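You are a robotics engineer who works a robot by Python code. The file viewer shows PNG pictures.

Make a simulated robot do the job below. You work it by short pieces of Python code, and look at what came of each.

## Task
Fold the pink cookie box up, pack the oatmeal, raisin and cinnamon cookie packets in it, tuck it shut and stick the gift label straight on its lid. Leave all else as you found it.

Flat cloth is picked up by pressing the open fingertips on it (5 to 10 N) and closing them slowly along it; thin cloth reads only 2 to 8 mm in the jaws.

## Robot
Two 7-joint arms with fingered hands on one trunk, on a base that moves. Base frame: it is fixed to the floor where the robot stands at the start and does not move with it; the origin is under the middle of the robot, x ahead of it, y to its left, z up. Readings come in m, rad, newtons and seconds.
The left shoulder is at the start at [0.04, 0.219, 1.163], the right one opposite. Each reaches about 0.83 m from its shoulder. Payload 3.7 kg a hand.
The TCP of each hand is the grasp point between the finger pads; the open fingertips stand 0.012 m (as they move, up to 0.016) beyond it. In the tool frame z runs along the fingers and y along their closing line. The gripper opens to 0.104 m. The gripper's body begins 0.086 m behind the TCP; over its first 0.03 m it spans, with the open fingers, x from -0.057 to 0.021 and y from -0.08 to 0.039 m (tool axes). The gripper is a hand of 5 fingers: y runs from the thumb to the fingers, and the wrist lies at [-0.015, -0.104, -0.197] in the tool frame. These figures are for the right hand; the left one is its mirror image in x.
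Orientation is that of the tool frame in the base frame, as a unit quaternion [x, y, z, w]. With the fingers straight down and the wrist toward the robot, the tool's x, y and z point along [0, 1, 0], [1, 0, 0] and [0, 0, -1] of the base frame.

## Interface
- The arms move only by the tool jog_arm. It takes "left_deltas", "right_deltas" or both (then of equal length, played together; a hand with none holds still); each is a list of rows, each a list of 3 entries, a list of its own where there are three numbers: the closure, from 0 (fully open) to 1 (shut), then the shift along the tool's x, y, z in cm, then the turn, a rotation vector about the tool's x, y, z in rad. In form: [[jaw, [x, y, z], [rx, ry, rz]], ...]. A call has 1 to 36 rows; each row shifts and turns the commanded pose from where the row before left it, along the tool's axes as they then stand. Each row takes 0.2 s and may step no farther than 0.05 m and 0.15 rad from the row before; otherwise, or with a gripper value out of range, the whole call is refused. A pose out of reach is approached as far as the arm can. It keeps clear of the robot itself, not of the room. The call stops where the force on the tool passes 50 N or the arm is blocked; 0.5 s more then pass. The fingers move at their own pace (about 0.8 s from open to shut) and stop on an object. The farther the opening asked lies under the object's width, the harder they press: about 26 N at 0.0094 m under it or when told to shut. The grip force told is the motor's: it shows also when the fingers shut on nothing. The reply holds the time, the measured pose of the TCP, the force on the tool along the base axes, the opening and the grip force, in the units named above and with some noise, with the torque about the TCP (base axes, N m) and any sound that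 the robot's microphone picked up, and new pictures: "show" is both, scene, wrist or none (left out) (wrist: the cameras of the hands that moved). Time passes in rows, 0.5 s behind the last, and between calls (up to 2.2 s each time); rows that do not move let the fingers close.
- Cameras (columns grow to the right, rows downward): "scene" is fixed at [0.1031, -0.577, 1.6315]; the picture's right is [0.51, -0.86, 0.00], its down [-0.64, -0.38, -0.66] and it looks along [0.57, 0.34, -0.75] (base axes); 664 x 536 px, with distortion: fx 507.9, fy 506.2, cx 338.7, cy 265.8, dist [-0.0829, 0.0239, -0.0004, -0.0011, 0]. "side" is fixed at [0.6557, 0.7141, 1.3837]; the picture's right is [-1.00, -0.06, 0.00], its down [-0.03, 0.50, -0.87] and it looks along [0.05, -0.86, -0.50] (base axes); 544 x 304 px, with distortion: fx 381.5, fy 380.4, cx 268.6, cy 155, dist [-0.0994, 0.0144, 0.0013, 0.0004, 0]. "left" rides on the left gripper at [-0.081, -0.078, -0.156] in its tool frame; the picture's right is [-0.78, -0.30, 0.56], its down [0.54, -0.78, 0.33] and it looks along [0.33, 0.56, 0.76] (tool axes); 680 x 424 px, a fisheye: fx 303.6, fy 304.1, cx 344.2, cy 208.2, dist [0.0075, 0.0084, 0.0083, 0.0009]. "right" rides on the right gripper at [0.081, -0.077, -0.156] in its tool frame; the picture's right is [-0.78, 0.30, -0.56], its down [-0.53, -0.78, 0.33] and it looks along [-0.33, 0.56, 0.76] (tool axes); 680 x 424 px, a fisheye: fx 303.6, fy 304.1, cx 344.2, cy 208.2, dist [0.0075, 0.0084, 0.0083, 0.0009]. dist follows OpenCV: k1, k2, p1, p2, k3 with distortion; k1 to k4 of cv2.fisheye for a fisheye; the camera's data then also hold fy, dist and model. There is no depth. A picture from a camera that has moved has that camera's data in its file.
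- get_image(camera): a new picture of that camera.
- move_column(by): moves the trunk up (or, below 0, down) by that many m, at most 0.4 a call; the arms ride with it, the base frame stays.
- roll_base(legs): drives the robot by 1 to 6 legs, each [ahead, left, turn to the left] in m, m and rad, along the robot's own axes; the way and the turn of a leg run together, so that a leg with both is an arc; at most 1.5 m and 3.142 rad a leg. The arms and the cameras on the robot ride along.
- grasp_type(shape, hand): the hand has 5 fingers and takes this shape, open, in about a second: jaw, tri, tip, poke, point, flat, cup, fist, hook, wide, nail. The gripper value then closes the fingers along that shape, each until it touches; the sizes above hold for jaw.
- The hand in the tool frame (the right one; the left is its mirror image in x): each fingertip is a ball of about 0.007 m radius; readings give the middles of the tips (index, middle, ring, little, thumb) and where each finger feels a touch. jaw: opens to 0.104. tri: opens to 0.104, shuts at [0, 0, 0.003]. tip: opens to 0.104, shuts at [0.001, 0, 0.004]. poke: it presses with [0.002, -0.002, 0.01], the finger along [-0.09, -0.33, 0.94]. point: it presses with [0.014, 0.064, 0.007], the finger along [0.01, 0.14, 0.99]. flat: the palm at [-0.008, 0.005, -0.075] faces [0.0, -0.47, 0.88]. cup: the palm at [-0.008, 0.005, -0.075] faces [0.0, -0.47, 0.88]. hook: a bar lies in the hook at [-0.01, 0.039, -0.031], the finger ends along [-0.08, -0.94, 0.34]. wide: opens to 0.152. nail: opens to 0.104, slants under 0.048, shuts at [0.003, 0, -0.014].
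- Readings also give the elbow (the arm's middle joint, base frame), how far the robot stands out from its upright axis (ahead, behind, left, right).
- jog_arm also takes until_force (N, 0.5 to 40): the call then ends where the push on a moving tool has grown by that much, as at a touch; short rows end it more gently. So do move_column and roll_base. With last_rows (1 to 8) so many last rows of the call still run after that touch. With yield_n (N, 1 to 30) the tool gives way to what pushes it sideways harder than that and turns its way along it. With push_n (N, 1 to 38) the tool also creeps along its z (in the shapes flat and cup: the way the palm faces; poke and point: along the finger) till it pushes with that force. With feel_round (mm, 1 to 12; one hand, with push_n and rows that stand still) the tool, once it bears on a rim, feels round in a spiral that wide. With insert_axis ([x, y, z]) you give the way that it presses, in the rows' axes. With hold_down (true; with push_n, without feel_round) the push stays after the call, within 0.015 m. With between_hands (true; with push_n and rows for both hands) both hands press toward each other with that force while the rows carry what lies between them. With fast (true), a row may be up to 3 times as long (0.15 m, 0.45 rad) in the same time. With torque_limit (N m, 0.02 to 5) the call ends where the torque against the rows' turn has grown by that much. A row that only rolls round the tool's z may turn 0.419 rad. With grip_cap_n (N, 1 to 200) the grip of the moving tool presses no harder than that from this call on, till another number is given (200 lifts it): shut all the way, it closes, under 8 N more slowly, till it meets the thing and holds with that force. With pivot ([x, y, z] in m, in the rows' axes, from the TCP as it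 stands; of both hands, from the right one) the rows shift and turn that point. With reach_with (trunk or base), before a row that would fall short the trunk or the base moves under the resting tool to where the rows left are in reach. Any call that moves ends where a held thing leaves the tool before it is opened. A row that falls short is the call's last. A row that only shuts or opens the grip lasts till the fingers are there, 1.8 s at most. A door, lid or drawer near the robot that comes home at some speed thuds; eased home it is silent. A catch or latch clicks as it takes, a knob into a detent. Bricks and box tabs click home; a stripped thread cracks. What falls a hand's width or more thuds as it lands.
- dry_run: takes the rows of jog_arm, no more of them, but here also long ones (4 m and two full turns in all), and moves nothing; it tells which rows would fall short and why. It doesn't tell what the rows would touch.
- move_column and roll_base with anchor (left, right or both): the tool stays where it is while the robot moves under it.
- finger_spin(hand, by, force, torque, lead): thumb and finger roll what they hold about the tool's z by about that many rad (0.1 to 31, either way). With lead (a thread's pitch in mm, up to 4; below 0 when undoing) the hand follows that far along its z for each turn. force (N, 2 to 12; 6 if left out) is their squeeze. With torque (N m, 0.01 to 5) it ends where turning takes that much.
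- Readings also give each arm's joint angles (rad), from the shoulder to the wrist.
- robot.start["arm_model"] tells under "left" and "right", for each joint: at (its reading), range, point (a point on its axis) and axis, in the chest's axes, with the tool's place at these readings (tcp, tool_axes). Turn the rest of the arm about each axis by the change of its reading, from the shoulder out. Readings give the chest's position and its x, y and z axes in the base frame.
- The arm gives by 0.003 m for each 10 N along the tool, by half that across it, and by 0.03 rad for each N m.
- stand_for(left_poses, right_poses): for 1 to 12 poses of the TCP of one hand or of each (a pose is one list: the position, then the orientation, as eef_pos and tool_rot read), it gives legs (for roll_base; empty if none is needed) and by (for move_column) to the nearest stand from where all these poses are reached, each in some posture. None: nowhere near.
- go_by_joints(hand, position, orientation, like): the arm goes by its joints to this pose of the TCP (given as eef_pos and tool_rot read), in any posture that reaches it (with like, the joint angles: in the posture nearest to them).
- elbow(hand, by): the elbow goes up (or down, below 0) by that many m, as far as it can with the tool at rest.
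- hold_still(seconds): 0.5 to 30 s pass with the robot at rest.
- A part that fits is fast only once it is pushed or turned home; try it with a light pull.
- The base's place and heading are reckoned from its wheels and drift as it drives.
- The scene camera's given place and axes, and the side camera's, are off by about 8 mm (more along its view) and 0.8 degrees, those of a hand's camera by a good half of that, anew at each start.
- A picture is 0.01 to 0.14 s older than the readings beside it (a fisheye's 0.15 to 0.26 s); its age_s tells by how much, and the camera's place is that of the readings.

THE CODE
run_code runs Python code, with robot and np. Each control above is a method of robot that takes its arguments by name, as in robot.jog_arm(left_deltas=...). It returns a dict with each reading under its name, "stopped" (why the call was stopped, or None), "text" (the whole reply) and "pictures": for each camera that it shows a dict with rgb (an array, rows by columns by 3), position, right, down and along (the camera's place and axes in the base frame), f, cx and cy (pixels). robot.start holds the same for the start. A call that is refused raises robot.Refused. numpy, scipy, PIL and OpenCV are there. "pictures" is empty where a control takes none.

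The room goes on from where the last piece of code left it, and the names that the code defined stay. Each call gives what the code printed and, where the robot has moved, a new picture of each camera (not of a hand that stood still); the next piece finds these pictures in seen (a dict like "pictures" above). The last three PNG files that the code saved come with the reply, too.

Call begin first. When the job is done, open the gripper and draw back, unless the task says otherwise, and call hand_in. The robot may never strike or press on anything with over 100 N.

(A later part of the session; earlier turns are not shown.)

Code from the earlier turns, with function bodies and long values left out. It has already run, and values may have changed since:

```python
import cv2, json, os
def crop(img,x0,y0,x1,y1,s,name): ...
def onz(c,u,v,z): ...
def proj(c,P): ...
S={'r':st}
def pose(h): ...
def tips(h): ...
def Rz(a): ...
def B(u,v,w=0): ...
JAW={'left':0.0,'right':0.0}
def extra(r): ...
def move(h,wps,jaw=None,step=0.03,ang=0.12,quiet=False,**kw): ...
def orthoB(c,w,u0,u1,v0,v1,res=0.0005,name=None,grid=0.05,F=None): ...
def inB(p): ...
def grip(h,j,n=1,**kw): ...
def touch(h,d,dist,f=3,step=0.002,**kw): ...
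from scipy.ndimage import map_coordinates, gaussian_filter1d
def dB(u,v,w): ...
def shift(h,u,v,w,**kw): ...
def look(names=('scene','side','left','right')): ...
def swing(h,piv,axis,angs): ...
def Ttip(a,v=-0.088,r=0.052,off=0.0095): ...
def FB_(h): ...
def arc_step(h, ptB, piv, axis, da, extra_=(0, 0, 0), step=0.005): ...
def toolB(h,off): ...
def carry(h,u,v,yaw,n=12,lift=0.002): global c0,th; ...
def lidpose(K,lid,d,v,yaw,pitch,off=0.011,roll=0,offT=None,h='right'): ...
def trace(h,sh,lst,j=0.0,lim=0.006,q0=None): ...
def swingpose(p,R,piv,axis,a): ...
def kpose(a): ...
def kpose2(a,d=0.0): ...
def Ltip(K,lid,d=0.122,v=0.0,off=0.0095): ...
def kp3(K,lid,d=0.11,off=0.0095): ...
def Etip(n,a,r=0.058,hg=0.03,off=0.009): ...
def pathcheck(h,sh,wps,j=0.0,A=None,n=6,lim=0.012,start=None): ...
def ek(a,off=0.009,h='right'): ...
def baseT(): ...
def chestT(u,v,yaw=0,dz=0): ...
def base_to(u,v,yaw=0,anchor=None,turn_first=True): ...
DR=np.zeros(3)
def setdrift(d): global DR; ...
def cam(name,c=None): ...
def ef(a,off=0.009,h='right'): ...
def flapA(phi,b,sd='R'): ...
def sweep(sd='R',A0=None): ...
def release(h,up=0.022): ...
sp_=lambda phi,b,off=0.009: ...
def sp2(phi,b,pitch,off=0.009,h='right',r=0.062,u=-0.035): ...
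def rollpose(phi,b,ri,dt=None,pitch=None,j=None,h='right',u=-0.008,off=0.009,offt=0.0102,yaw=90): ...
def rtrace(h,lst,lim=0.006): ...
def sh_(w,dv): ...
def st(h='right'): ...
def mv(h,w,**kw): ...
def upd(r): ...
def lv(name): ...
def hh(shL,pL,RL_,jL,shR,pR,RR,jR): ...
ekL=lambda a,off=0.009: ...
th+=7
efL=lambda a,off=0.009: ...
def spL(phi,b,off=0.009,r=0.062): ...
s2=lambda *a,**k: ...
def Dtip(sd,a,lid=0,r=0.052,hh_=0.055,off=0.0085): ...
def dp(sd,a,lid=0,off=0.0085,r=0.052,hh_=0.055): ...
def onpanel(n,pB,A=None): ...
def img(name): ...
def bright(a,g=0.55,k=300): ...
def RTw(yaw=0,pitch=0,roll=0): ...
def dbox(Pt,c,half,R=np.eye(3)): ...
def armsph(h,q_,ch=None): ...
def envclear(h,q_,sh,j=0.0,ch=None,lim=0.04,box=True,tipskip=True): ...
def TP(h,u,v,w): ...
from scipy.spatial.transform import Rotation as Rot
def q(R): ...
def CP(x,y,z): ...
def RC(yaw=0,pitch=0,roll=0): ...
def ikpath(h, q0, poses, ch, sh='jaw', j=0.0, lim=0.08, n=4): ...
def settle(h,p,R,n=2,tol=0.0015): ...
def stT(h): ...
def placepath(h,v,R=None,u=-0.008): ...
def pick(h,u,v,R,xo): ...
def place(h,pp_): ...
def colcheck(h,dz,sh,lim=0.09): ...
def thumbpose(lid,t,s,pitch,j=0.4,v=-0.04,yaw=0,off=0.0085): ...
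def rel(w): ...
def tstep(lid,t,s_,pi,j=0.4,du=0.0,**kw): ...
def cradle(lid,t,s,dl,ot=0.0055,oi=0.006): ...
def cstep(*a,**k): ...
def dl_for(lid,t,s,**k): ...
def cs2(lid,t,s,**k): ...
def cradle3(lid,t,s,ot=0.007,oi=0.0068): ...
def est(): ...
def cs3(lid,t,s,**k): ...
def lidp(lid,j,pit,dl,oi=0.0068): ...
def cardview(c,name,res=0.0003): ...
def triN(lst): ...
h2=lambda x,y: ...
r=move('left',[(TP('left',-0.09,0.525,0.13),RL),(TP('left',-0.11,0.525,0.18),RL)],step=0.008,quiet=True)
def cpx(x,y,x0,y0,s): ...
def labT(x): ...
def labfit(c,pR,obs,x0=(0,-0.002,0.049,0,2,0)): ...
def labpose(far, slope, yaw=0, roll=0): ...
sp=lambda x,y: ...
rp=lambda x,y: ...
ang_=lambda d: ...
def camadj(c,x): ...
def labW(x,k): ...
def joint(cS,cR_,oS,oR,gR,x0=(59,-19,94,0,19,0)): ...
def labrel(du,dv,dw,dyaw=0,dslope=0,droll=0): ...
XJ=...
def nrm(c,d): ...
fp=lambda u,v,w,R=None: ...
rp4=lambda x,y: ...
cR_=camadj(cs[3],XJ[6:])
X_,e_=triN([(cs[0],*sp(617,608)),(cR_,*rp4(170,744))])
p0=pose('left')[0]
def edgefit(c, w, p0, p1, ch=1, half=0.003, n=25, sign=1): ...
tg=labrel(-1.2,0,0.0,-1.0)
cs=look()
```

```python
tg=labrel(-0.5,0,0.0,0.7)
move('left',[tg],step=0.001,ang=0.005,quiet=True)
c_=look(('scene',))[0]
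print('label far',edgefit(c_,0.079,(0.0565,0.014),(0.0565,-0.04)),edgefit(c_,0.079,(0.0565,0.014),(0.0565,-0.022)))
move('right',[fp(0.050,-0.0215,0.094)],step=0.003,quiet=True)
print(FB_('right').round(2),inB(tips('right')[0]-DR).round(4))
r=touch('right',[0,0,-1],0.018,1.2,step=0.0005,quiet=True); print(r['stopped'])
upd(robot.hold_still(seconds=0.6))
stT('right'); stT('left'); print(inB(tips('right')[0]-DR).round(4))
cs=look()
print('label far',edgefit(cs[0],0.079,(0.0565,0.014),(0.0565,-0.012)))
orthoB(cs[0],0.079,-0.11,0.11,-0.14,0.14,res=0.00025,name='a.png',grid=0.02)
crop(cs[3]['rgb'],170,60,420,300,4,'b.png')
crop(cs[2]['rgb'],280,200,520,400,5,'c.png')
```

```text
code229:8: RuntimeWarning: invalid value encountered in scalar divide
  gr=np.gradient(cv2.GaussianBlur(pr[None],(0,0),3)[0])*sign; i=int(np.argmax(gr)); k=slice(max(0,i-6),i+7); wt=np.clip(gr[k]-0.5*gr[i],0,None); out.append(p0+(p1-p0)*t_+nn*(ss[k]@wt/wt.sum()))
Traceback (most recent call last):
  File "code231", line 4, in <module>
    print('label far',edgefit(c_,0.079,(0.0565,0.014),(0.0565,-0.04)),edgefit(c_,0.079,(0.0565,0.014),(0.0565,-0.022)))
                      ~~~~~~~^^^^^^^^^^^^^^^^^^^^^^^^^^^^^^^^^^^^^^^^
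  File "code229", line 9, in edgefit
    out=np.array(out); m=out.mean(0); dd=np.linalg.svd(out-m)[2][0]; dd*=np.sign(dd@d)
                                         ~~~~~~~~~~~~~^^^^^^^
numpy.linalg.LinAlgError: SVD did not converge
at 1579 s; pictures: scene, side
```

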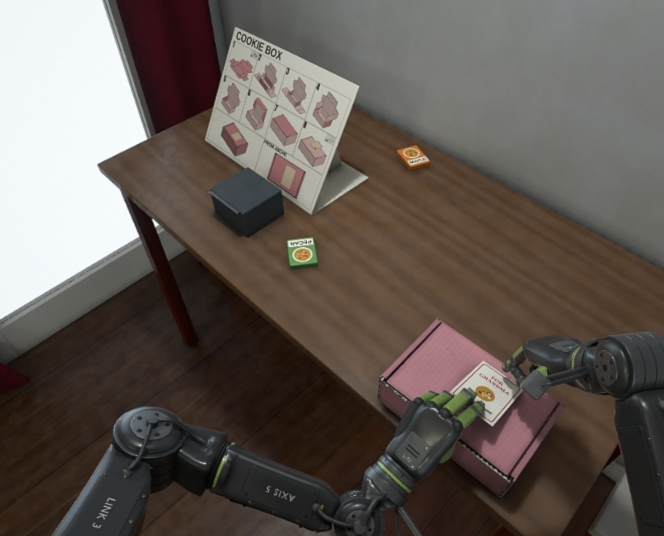

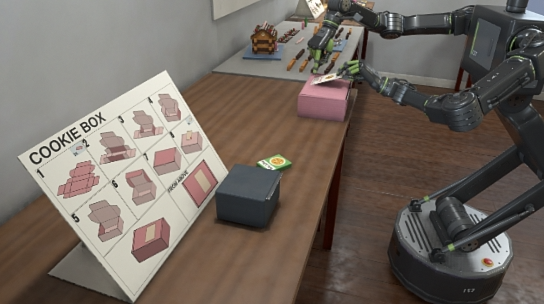

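```python
def ef(*a,**k):
    try:
        with np.errstate(all='ignore'): return edgefit(*a,**k)
    except Exception as e: return 'fail'
print('label far',ef(c_,0.079,(0.056,0.013),(0.056,-0.022)))
orthoB(c_,0.079,-0.11,0.11,-0.14,0.14,res=0.00025,name='d.png',grid=0.02)
stT('left'); print(S['r']['left_fingertips'])
c2=cam('left'); crop(c2['rgb'],280,200,520,400,5,'c.png')
```

```text
label far ([56.4, -4.5], -90.57, 0.1)
F [-0.21  0.05  0.24] gap 0.0 gf 8.0 tcpT [-0.1205 -0.1064  0.1134] touch [[-0.118, -0.115, 0.112], [-0.117, -0.098, 0.113], None, None, [-0.117, -0.107, 0.112]]
[[-0.0079, 0.0059, 0.0034], [0.0099, 0.0046, 0.0031], [0.025, -0.0041, -0.0663], [0.0365, -0.0051, -0.0702], [-0.0001, -0.0054, 0.0023]]
at 1580 s; pictures: scene, side, d.png, c.png
```

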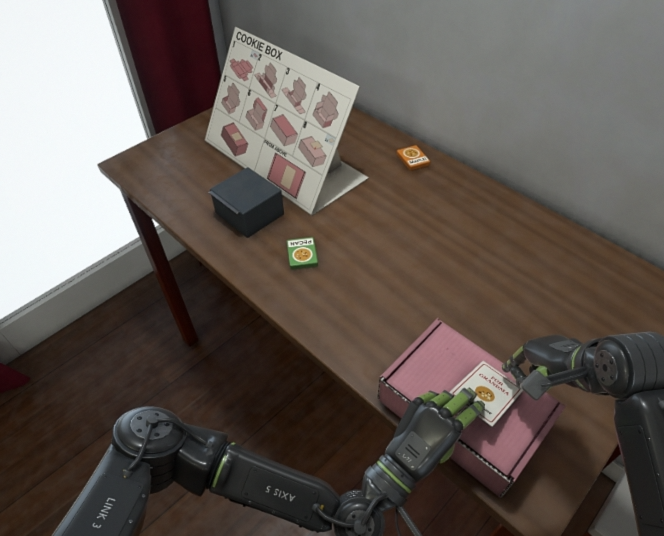

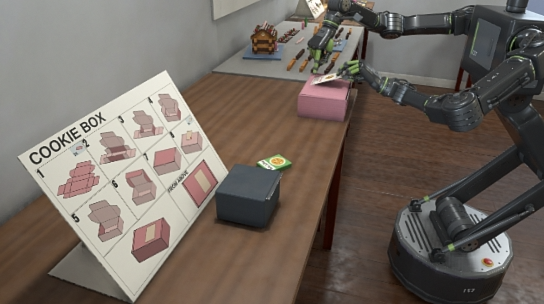

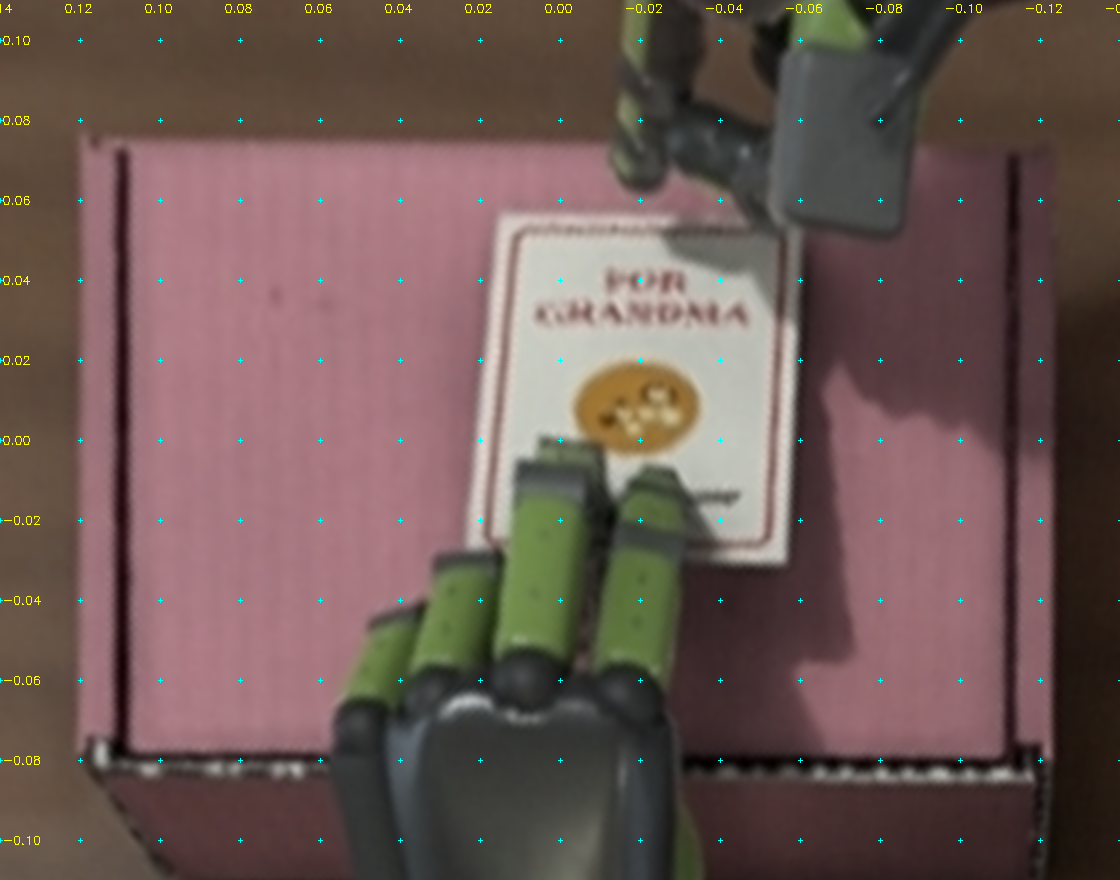

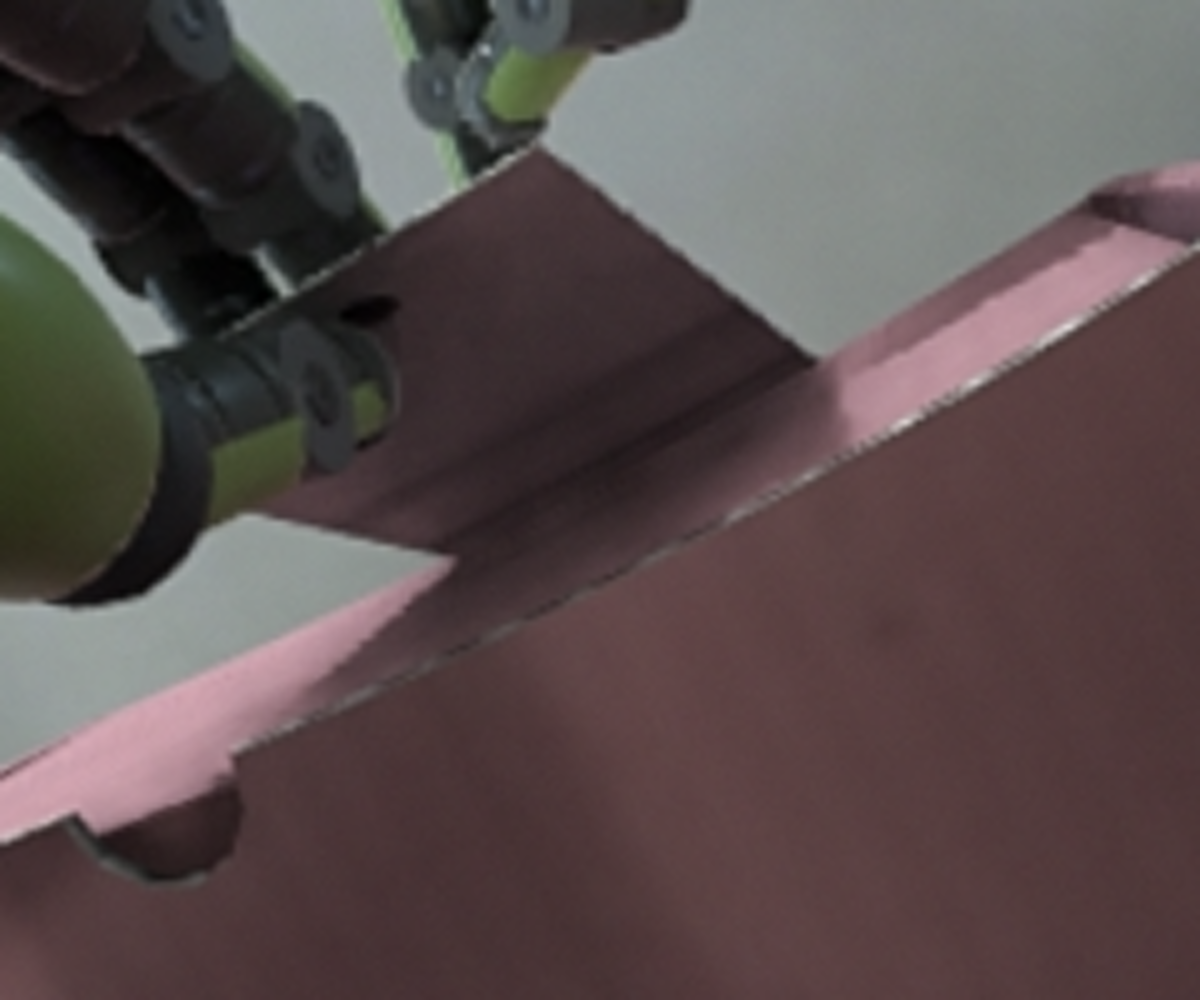

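```python
move('right',[fp(0.050,-0.0215,0.094)],step=0.003,quiet=True)
print(FB_('right').round(2),inB(tips('right')[0]-DR).round(4))
r=touch('right',[0,0,-1],0.018,1.2,step=0.0005,quiet=True); print(r['stopped'])
upd(robot.hold_still(seconds=0.6))
stT('right'); stT('left'); print(inB(tips('right')[0]-DR).round(4))
cs=look()
print('label far',ef(cs[0],0.079,(0.056,0.013),(0.056,-0.010)))
orthoB(cs[0],0.079,-0.11,0.11,-0.14,0.14,res=0.00025,name='a.png',grid=0.02)
crop(cs[3]['rgb'],170,60,420,300,4,'b.png')
crop(cs[2]['rgb'],280,200,520,400,5,'c.png')
```

```text
[ 0.18  0.26 -0.15] [ 0.0452 -0.0182  0.0948]
  !! stopped in row 26 (right hand): the force on the tool changed by as much as was asked; the commanded pose now lies on the row's line, as far along as the tool got
stopped in row 26 (right hand): the force on the tool changed by as much as was asked; the commanded pose now lies on the row's line, as far along as the tool got
F [-0.01  0.07 -0.17] gap 0.0 gf 0.0 tcpT [-0.0505 -0.1636  0.094 ] touch []
F [-0.37  0.1  -0.07] gap 0.0 gf 7.8 tcpT [-0.1205 -0.1064  0.1134] touch [[-0.118, -0.114, 0.113], [-0.118, -0.097, 0.112], None, None, [-0.118, -0.106, 0.113]]
[ 0.0478 -0.0142  0.085 ]
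label far ([56.0, 1.5], -91.26, 0.13)
at 1589 s; pictures: scene, right, side, a.png, b.png, c.png
```

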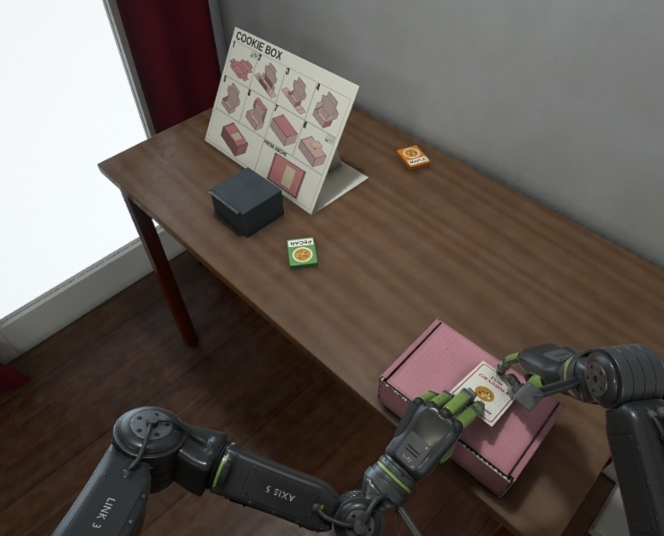

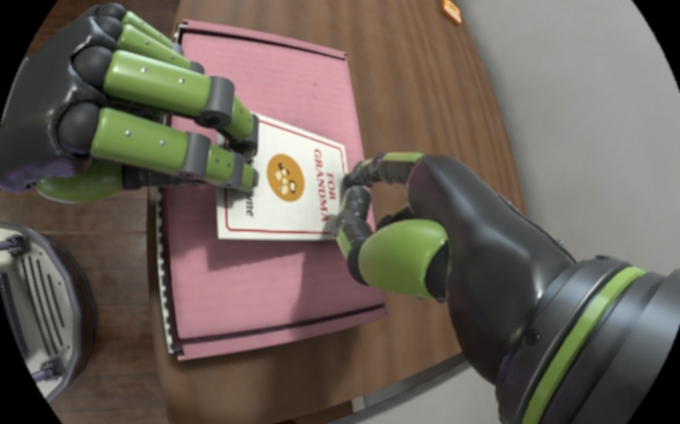

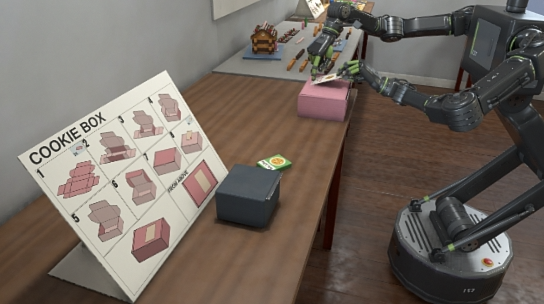

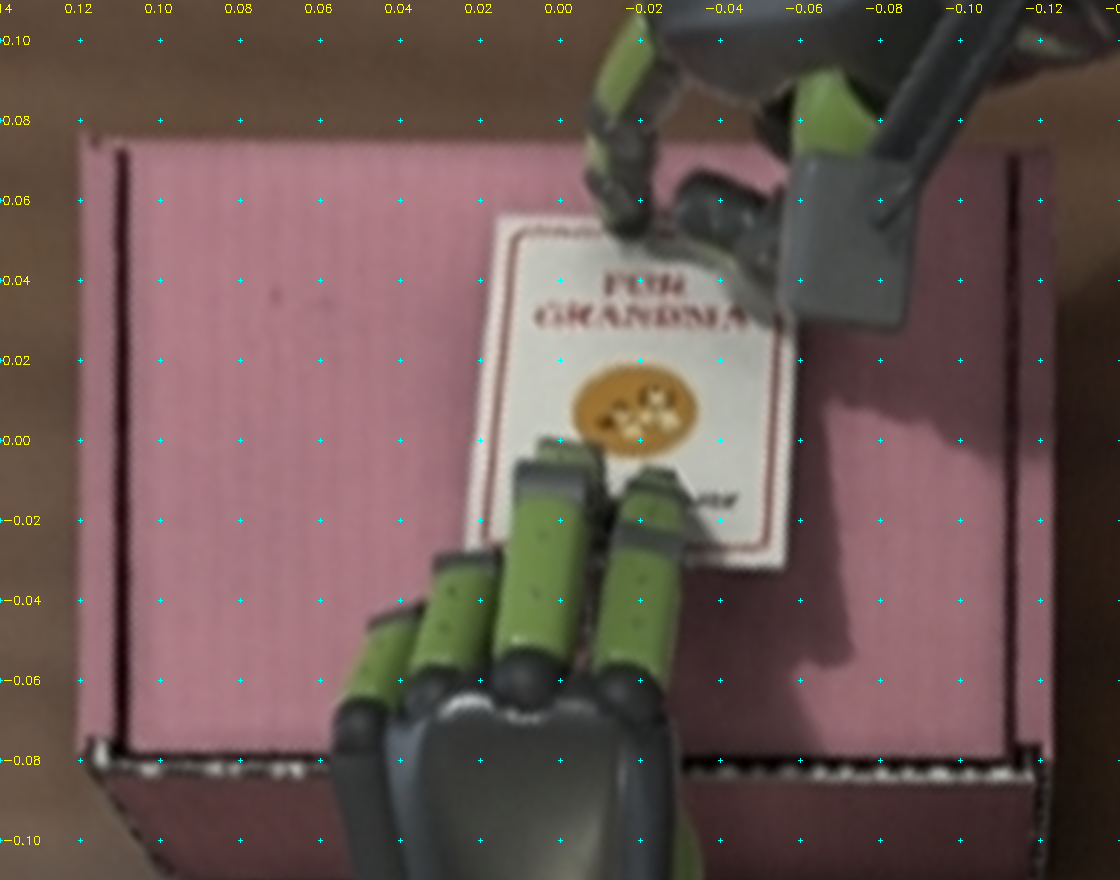

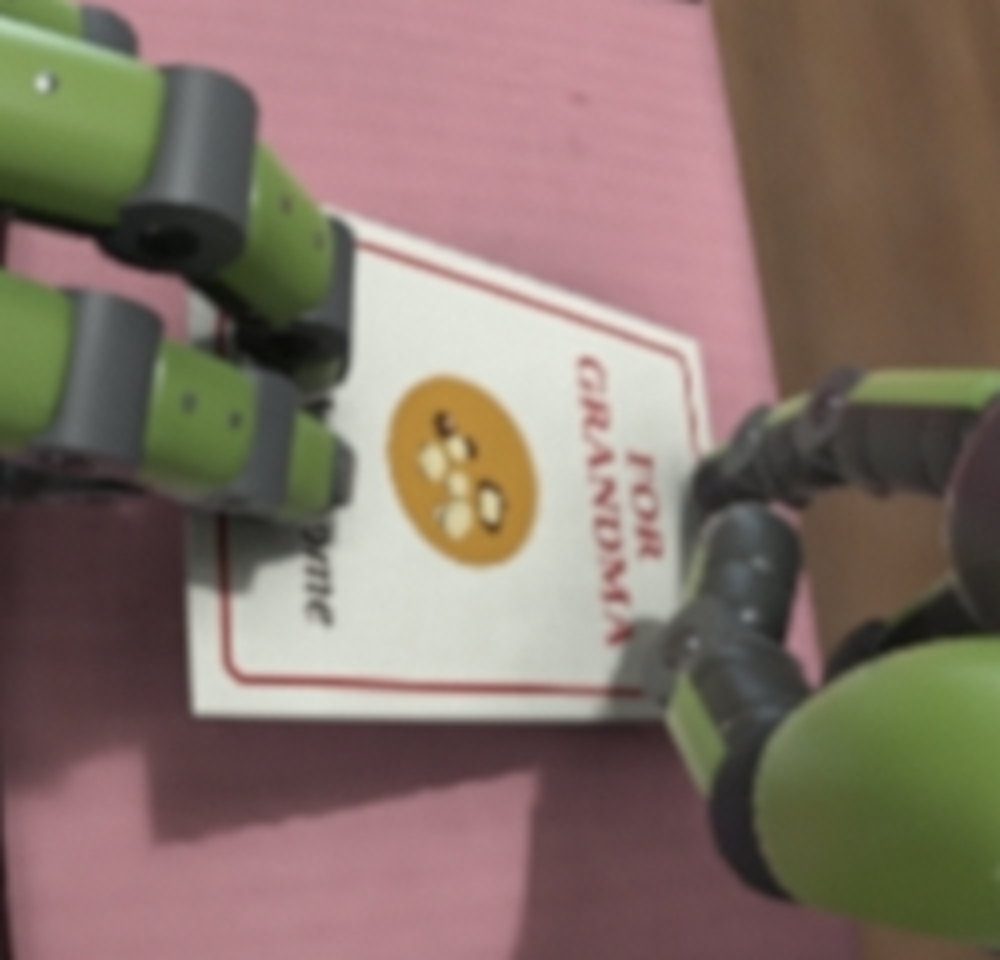

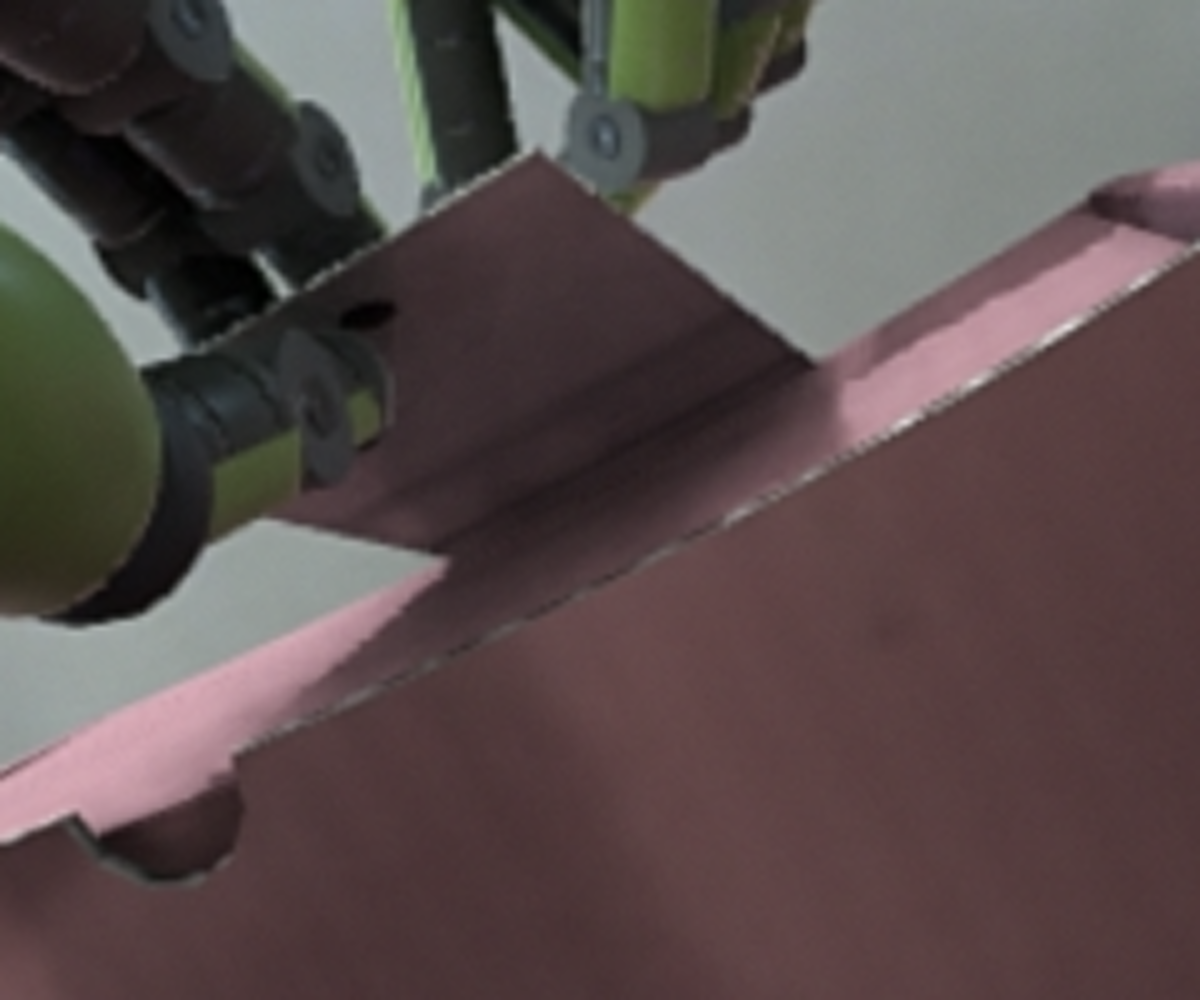

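```python
print(S['r']['right_fingertips'],S['r'].get('right_touch'),JAW)
print(S['r']['text'])
crop(cs[0]['rgb'],450,330,570,430,9,'a.png')
crop(cs[1]['rgb'],290,30,380,110,11,'b.png')
crop(cs[3]['rgb'],300,120,440,260,7,'c.png')
```

```text
[[0.0138, 0.0632, 0.0003], [-0.0101, -0.0071, -0.0584], [-0.0249, -0.0105, -0.0624], [-0.0373, -0.0095, -0.0672], [0.0168, 0.0316, -0.0265]] None {'left': 1.0, 'right': 0.0}
clock: 1589.3
left_eef_pos: [0.4951, -0.5742, 0.9564]
left_tool_rot: [0.642, 0.493, 0.356, 0.467]
left_contact_force: [0.6, 0.7, -0.7]
left_mean force: [0.05, -0.02, 0.05]
left_moment: [0.0, -0.01, 0.02]
left_finger_gap: 0.0
left_gripper_force: 8.1
left_shape: tri
left_fingertips: [[-0.008, 0.0048, 0.0031], [0.0099, 0.0046, 0.0031], [0.025, -0.0041, -0.0663], [0.0365, -0.0051, -0.0702], [0.0004, -0.0065, 0.003]]
left_touch: [[-0.0076, 0.0006, 0.0036], [0.0091, 0.0002, 0.0031], -, -, [0.0006, -0.0002, 0.0028]]
left_joint angles: [1.08, 0.49, -1.635, 1.792, -0.941, -1.182, 1.927]
left_elbow: [0.1985, -0.2316, 0.9829]
right_eef_pos: [0.5495, -0.6464, 0.9395]
right_tool_rot: [0.397, 0.915, -0.063, -0.025]
right_contact_force: [-0.1, -0.1, -0.5]
right_mean force: [0.35, 0.16, -0.04]
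right_moment: [-0.02, -0.02, 0.02]
right_finger_gap: 0.0
right_gripper_force: 0.1
right_shape: point
right_fingertips: [[0.0138, 0.0632, 0.0003], [-0.0101, -0.0071, -0.0584], [-0.0249, -0.0105, -0.0624], [-0.0373, -0.0095, -0.0672], [0.0168, 0.0316, -0.0265]]
right_joint angles: [1.349, 0.251, -0.951, 1.026, 1.122, -1.405, -0.117]
right_elbow: [0.2636, -0.8575, 1.0615]
trunk travel left (down, up): [-0.356, 0.115]
robot x, y, heading: [-0.0876, -0.5853, 0.015]
stands out: [0.702, 0.37, 0.411, 0.362]
chest position: [-0.0835, -0.584, 1.1187]
chest axes: [[0.9999, 0.0155, -0.0029], [-0.0155, 0.9999, -0.0001], [0.0029, 0.0001, 1.0]]
at 1589 s; pictures: a.png, b.png, c.png
```

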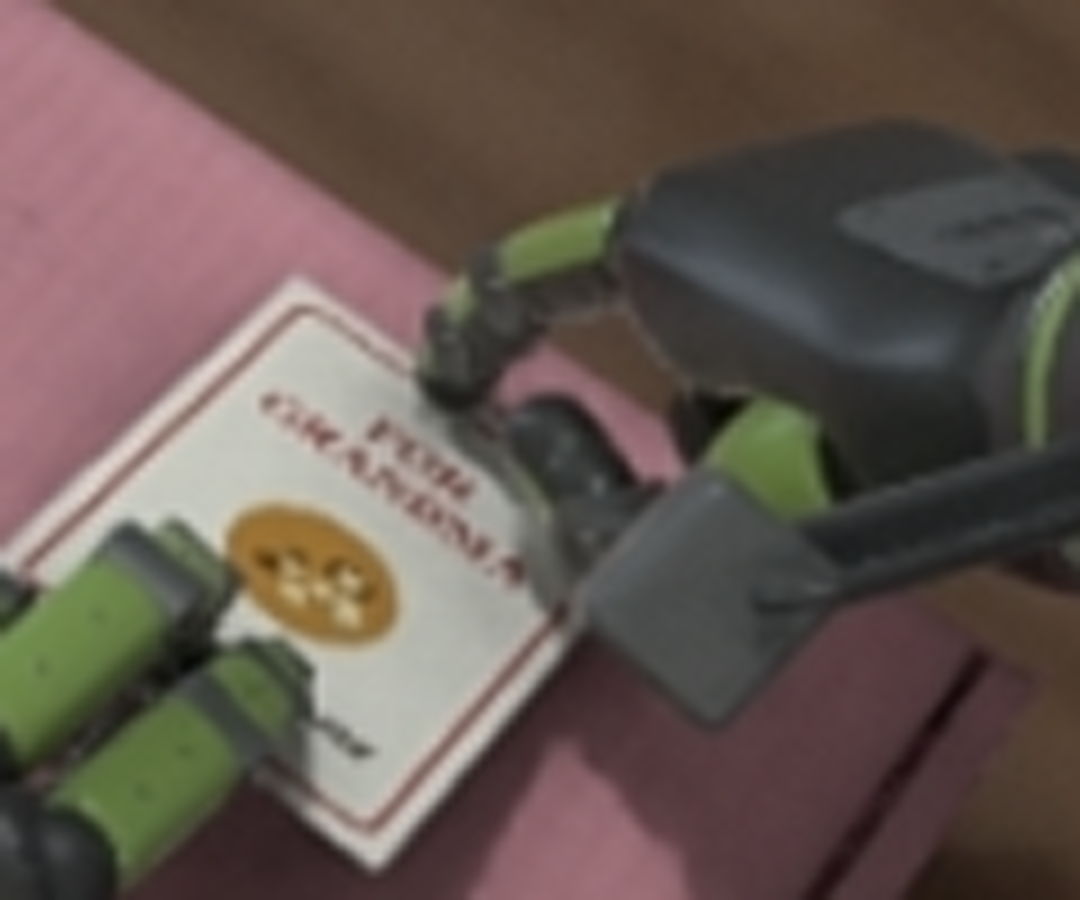

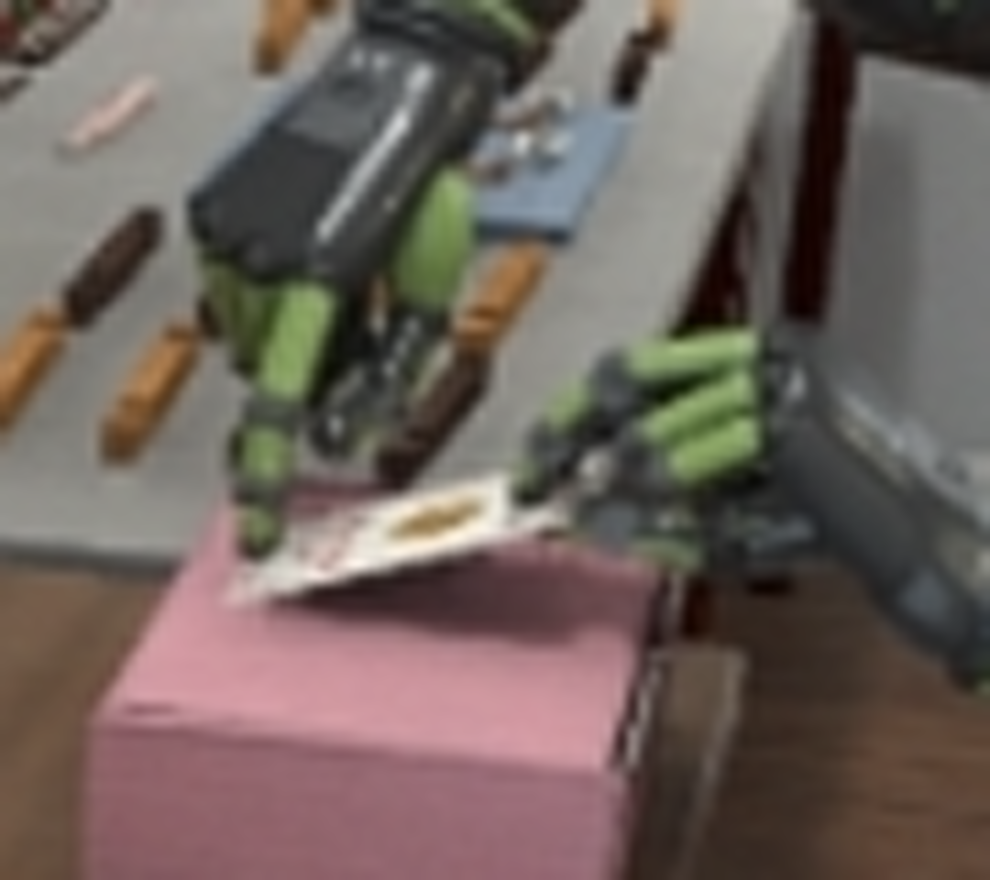

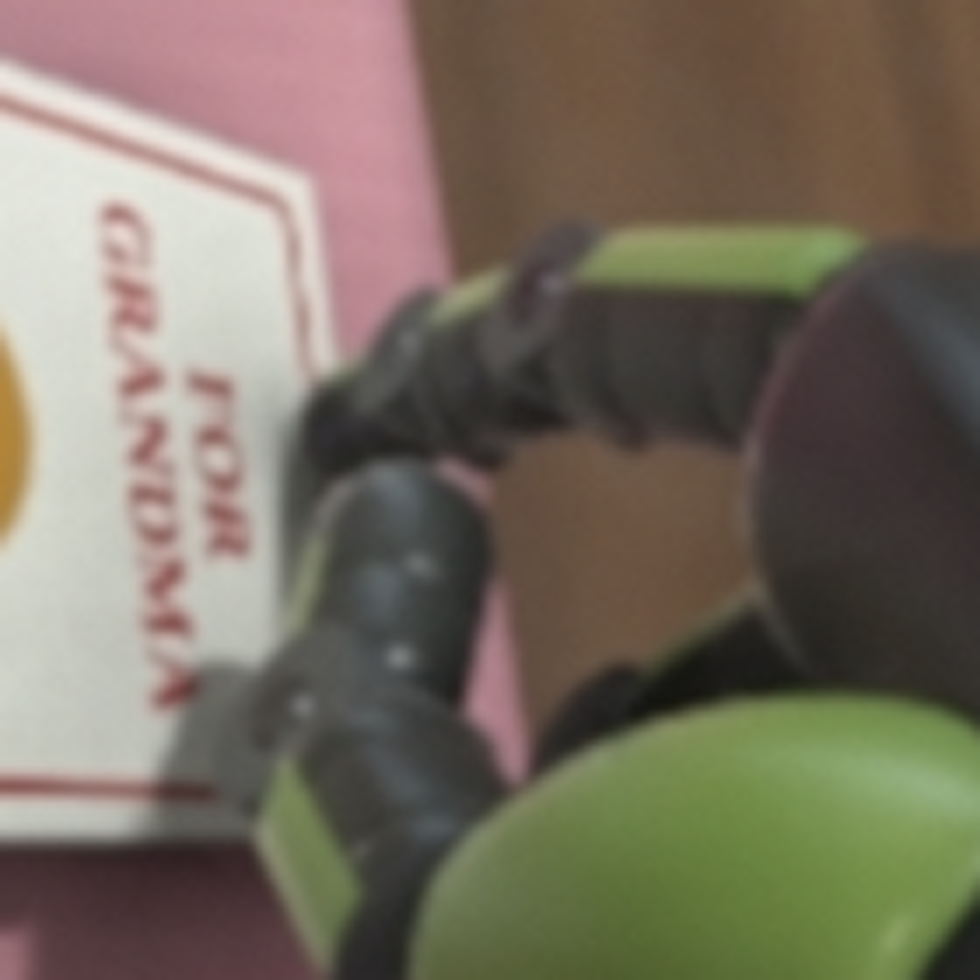

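```python
p0=pose('right')[0]
move('right',[(p0+dB(0,0,0.004),None),(p0+dB(-0.005,-0.003,0.004),None)],step=0.002,quiet=True)
print(((pose('right')[0]-p0)@Rz(th)).round(4))
r=upd(robot.jog_arm(right_deltas=[[0.0,[0,0,0],[0,0,0]]]*10,push_n=2,hold_down=True)); extra(r)
print(((pose('right')[0]-p0)@Rz(th)).round(4))
stT('right'); stT('left'); print(inB(tips('right')[0]-DR).round(4),S['r']['right_fingertips'][0])
cs=look()
print('label far',ef(cs[0],0.079,(0.056,0.013),(0.056,-0.008)))
orthoB(cs[0],0.079,-0.11,0.11,-0.14,0.14,res=0.00025,name='a.png',grid=0.02)
crop(cs[3]['rgb'],170,60,420,300,4,'b.png')
crop(cs[2]['rgb'],280,200,520,400,5,'c.png')
```

```text
[-0.0066 -0.0029  0.0038]
   > left_mean force: [-0.06, -0.22, -0.02]
   > left_touch: [[-0.0079, -0.0001, 0.003], [0.0087, -0.0005, 0.0029], -, -, [0.0006, -0.0004, 0.0032]]
   > right_mean force: [0.0, -0.09, 0.62]
   > right_still pressing with: 2
   > right_touch: [[0.0181, 0.0651, 0.0049], -, -, -, -]
   > right joints allow a turn about the tool's z of: [1.92, -0.698]
[-0.0045 -0.0016 -0.001 ]
F [0.07 0.25 1.52] gap 0.0959 gf 0.1 tcpT [-0.0549 -0.1653  0.0927] touch [[-0.033, -0.102, 0.078], None, None, None, None]
F [ 0.18  0.25 -0.57] gap 0.0 gf 7.6 tcpT [-0.1206 -0.1065  0.1134] touch [[-0.119, -0.114, 0.113], [-0.117, -0.098, 0.113], None, None, [-0.117, -0.106, 0.112]]
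[ 0.0438 -0.0166  0.0843] [0.0125, 0.0624, 0.0003]
label far ([55.8, 2.5], -90.75, 0.09)
at 1595 s; pictures: scene, right, side, a.png, b.png, c.png
```

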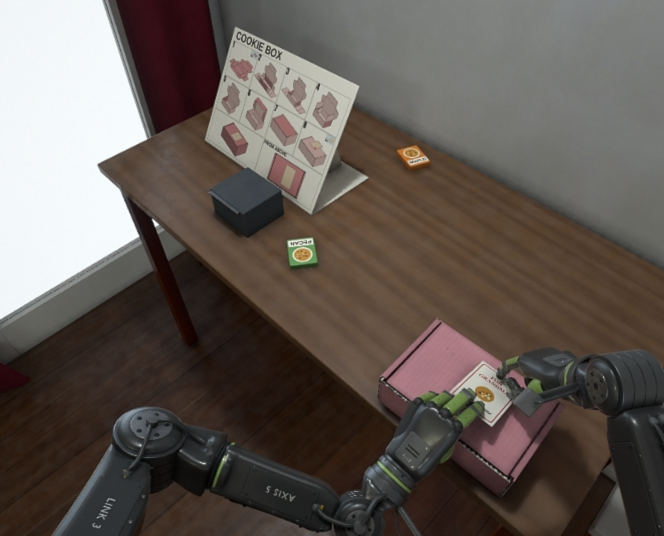

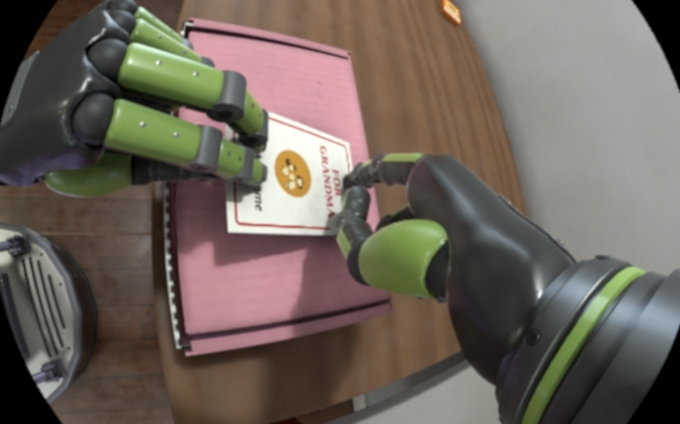

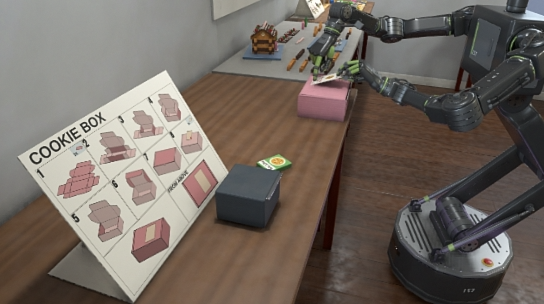

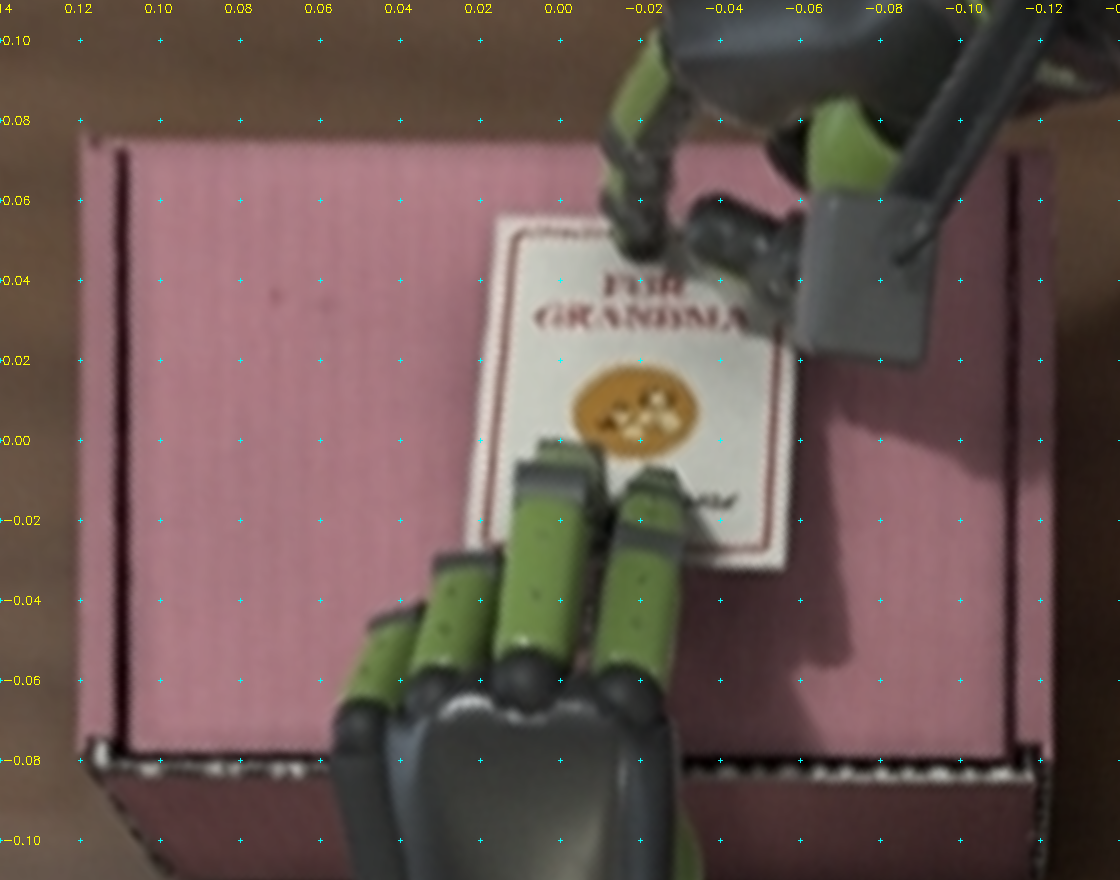

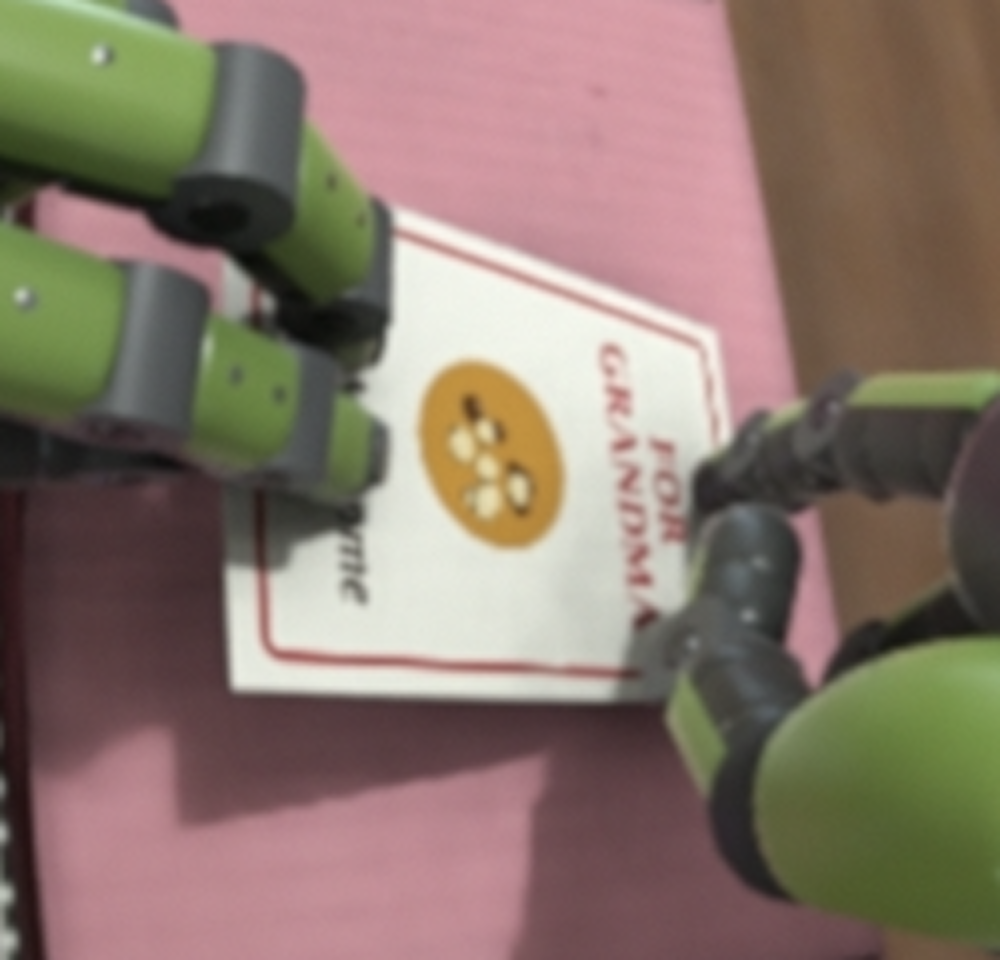

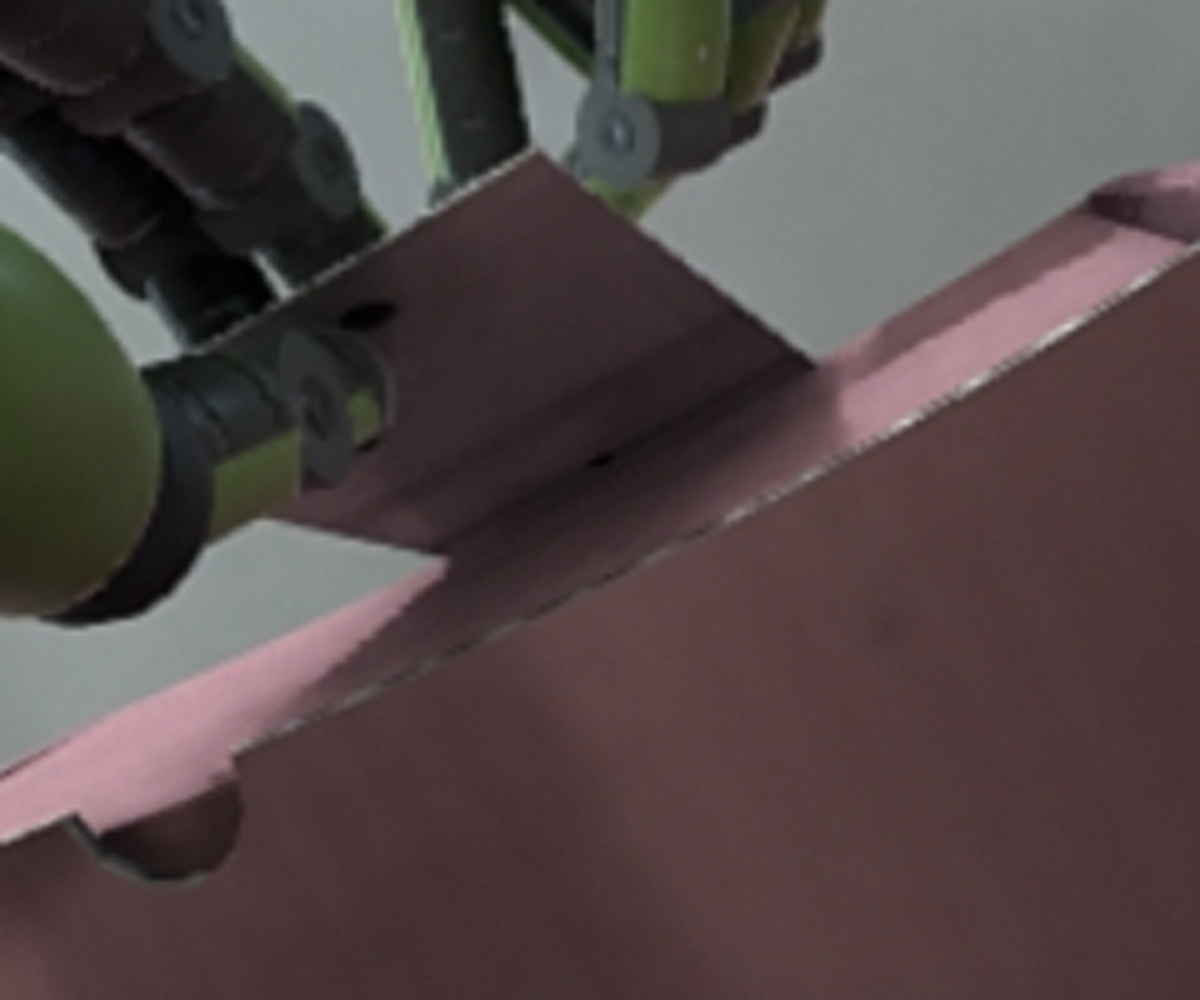

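```python
p0=pose('left')[0]
r=move('left',[(p0+dB(0,0,0.002),None)],jaw=0.9,step=0.001,quiet=True); extra(r)
grip('left',0.9,2)
stT('right'); stT('left'); print(S['r']['left_fingertips'])
cs=look()
print('label far',ef(cs[0],0.079,(0.056,0.013),(0.056,-0.008)))
orthoB(cs[0],0.079,-0.11,0.11,-0.14,0.14,res=0.00025,name='a.png',grid=0.02)
crop(cs[1]['rgb'],290,30,380,110,11,'b.png')
crop(cs[2]['rgb'],280,200,520,400,5,'c.png')
```

```text
> right_still pressing with: 2
   > right_touch: [[0.0173, 0.0656, 0.0059], -, -, -, -]
   > left joints allow a turn about the tool's z of: [2.269, -2.443]
F [ 0.12 -0.03  1.54] gap 0.096 gf 0.1 tcpT [-0.0557 -0.1669  0.0923] touch [[-0.035, -0.102, 0.079], None, None, None, None]
F [ 0.   -0.02 -0.04] gap 0.0066 gf 0.0 tcpT [-0.1204 -0.1068  0.1151] touch []
[[-0.0076, 0.0106, 0.0045], [0.0087, 0.0111, 0.0043], [0.025, -0.0041, -0.0663], [0.0365, -0.0051, -0.0702], [0.0, -0.0113, 0.0032]]
label far ([54.7, 2.5], -90.91, 0.06)
at 1598 s; pictures: scene, left, side, a.png, b.png, c.png
```

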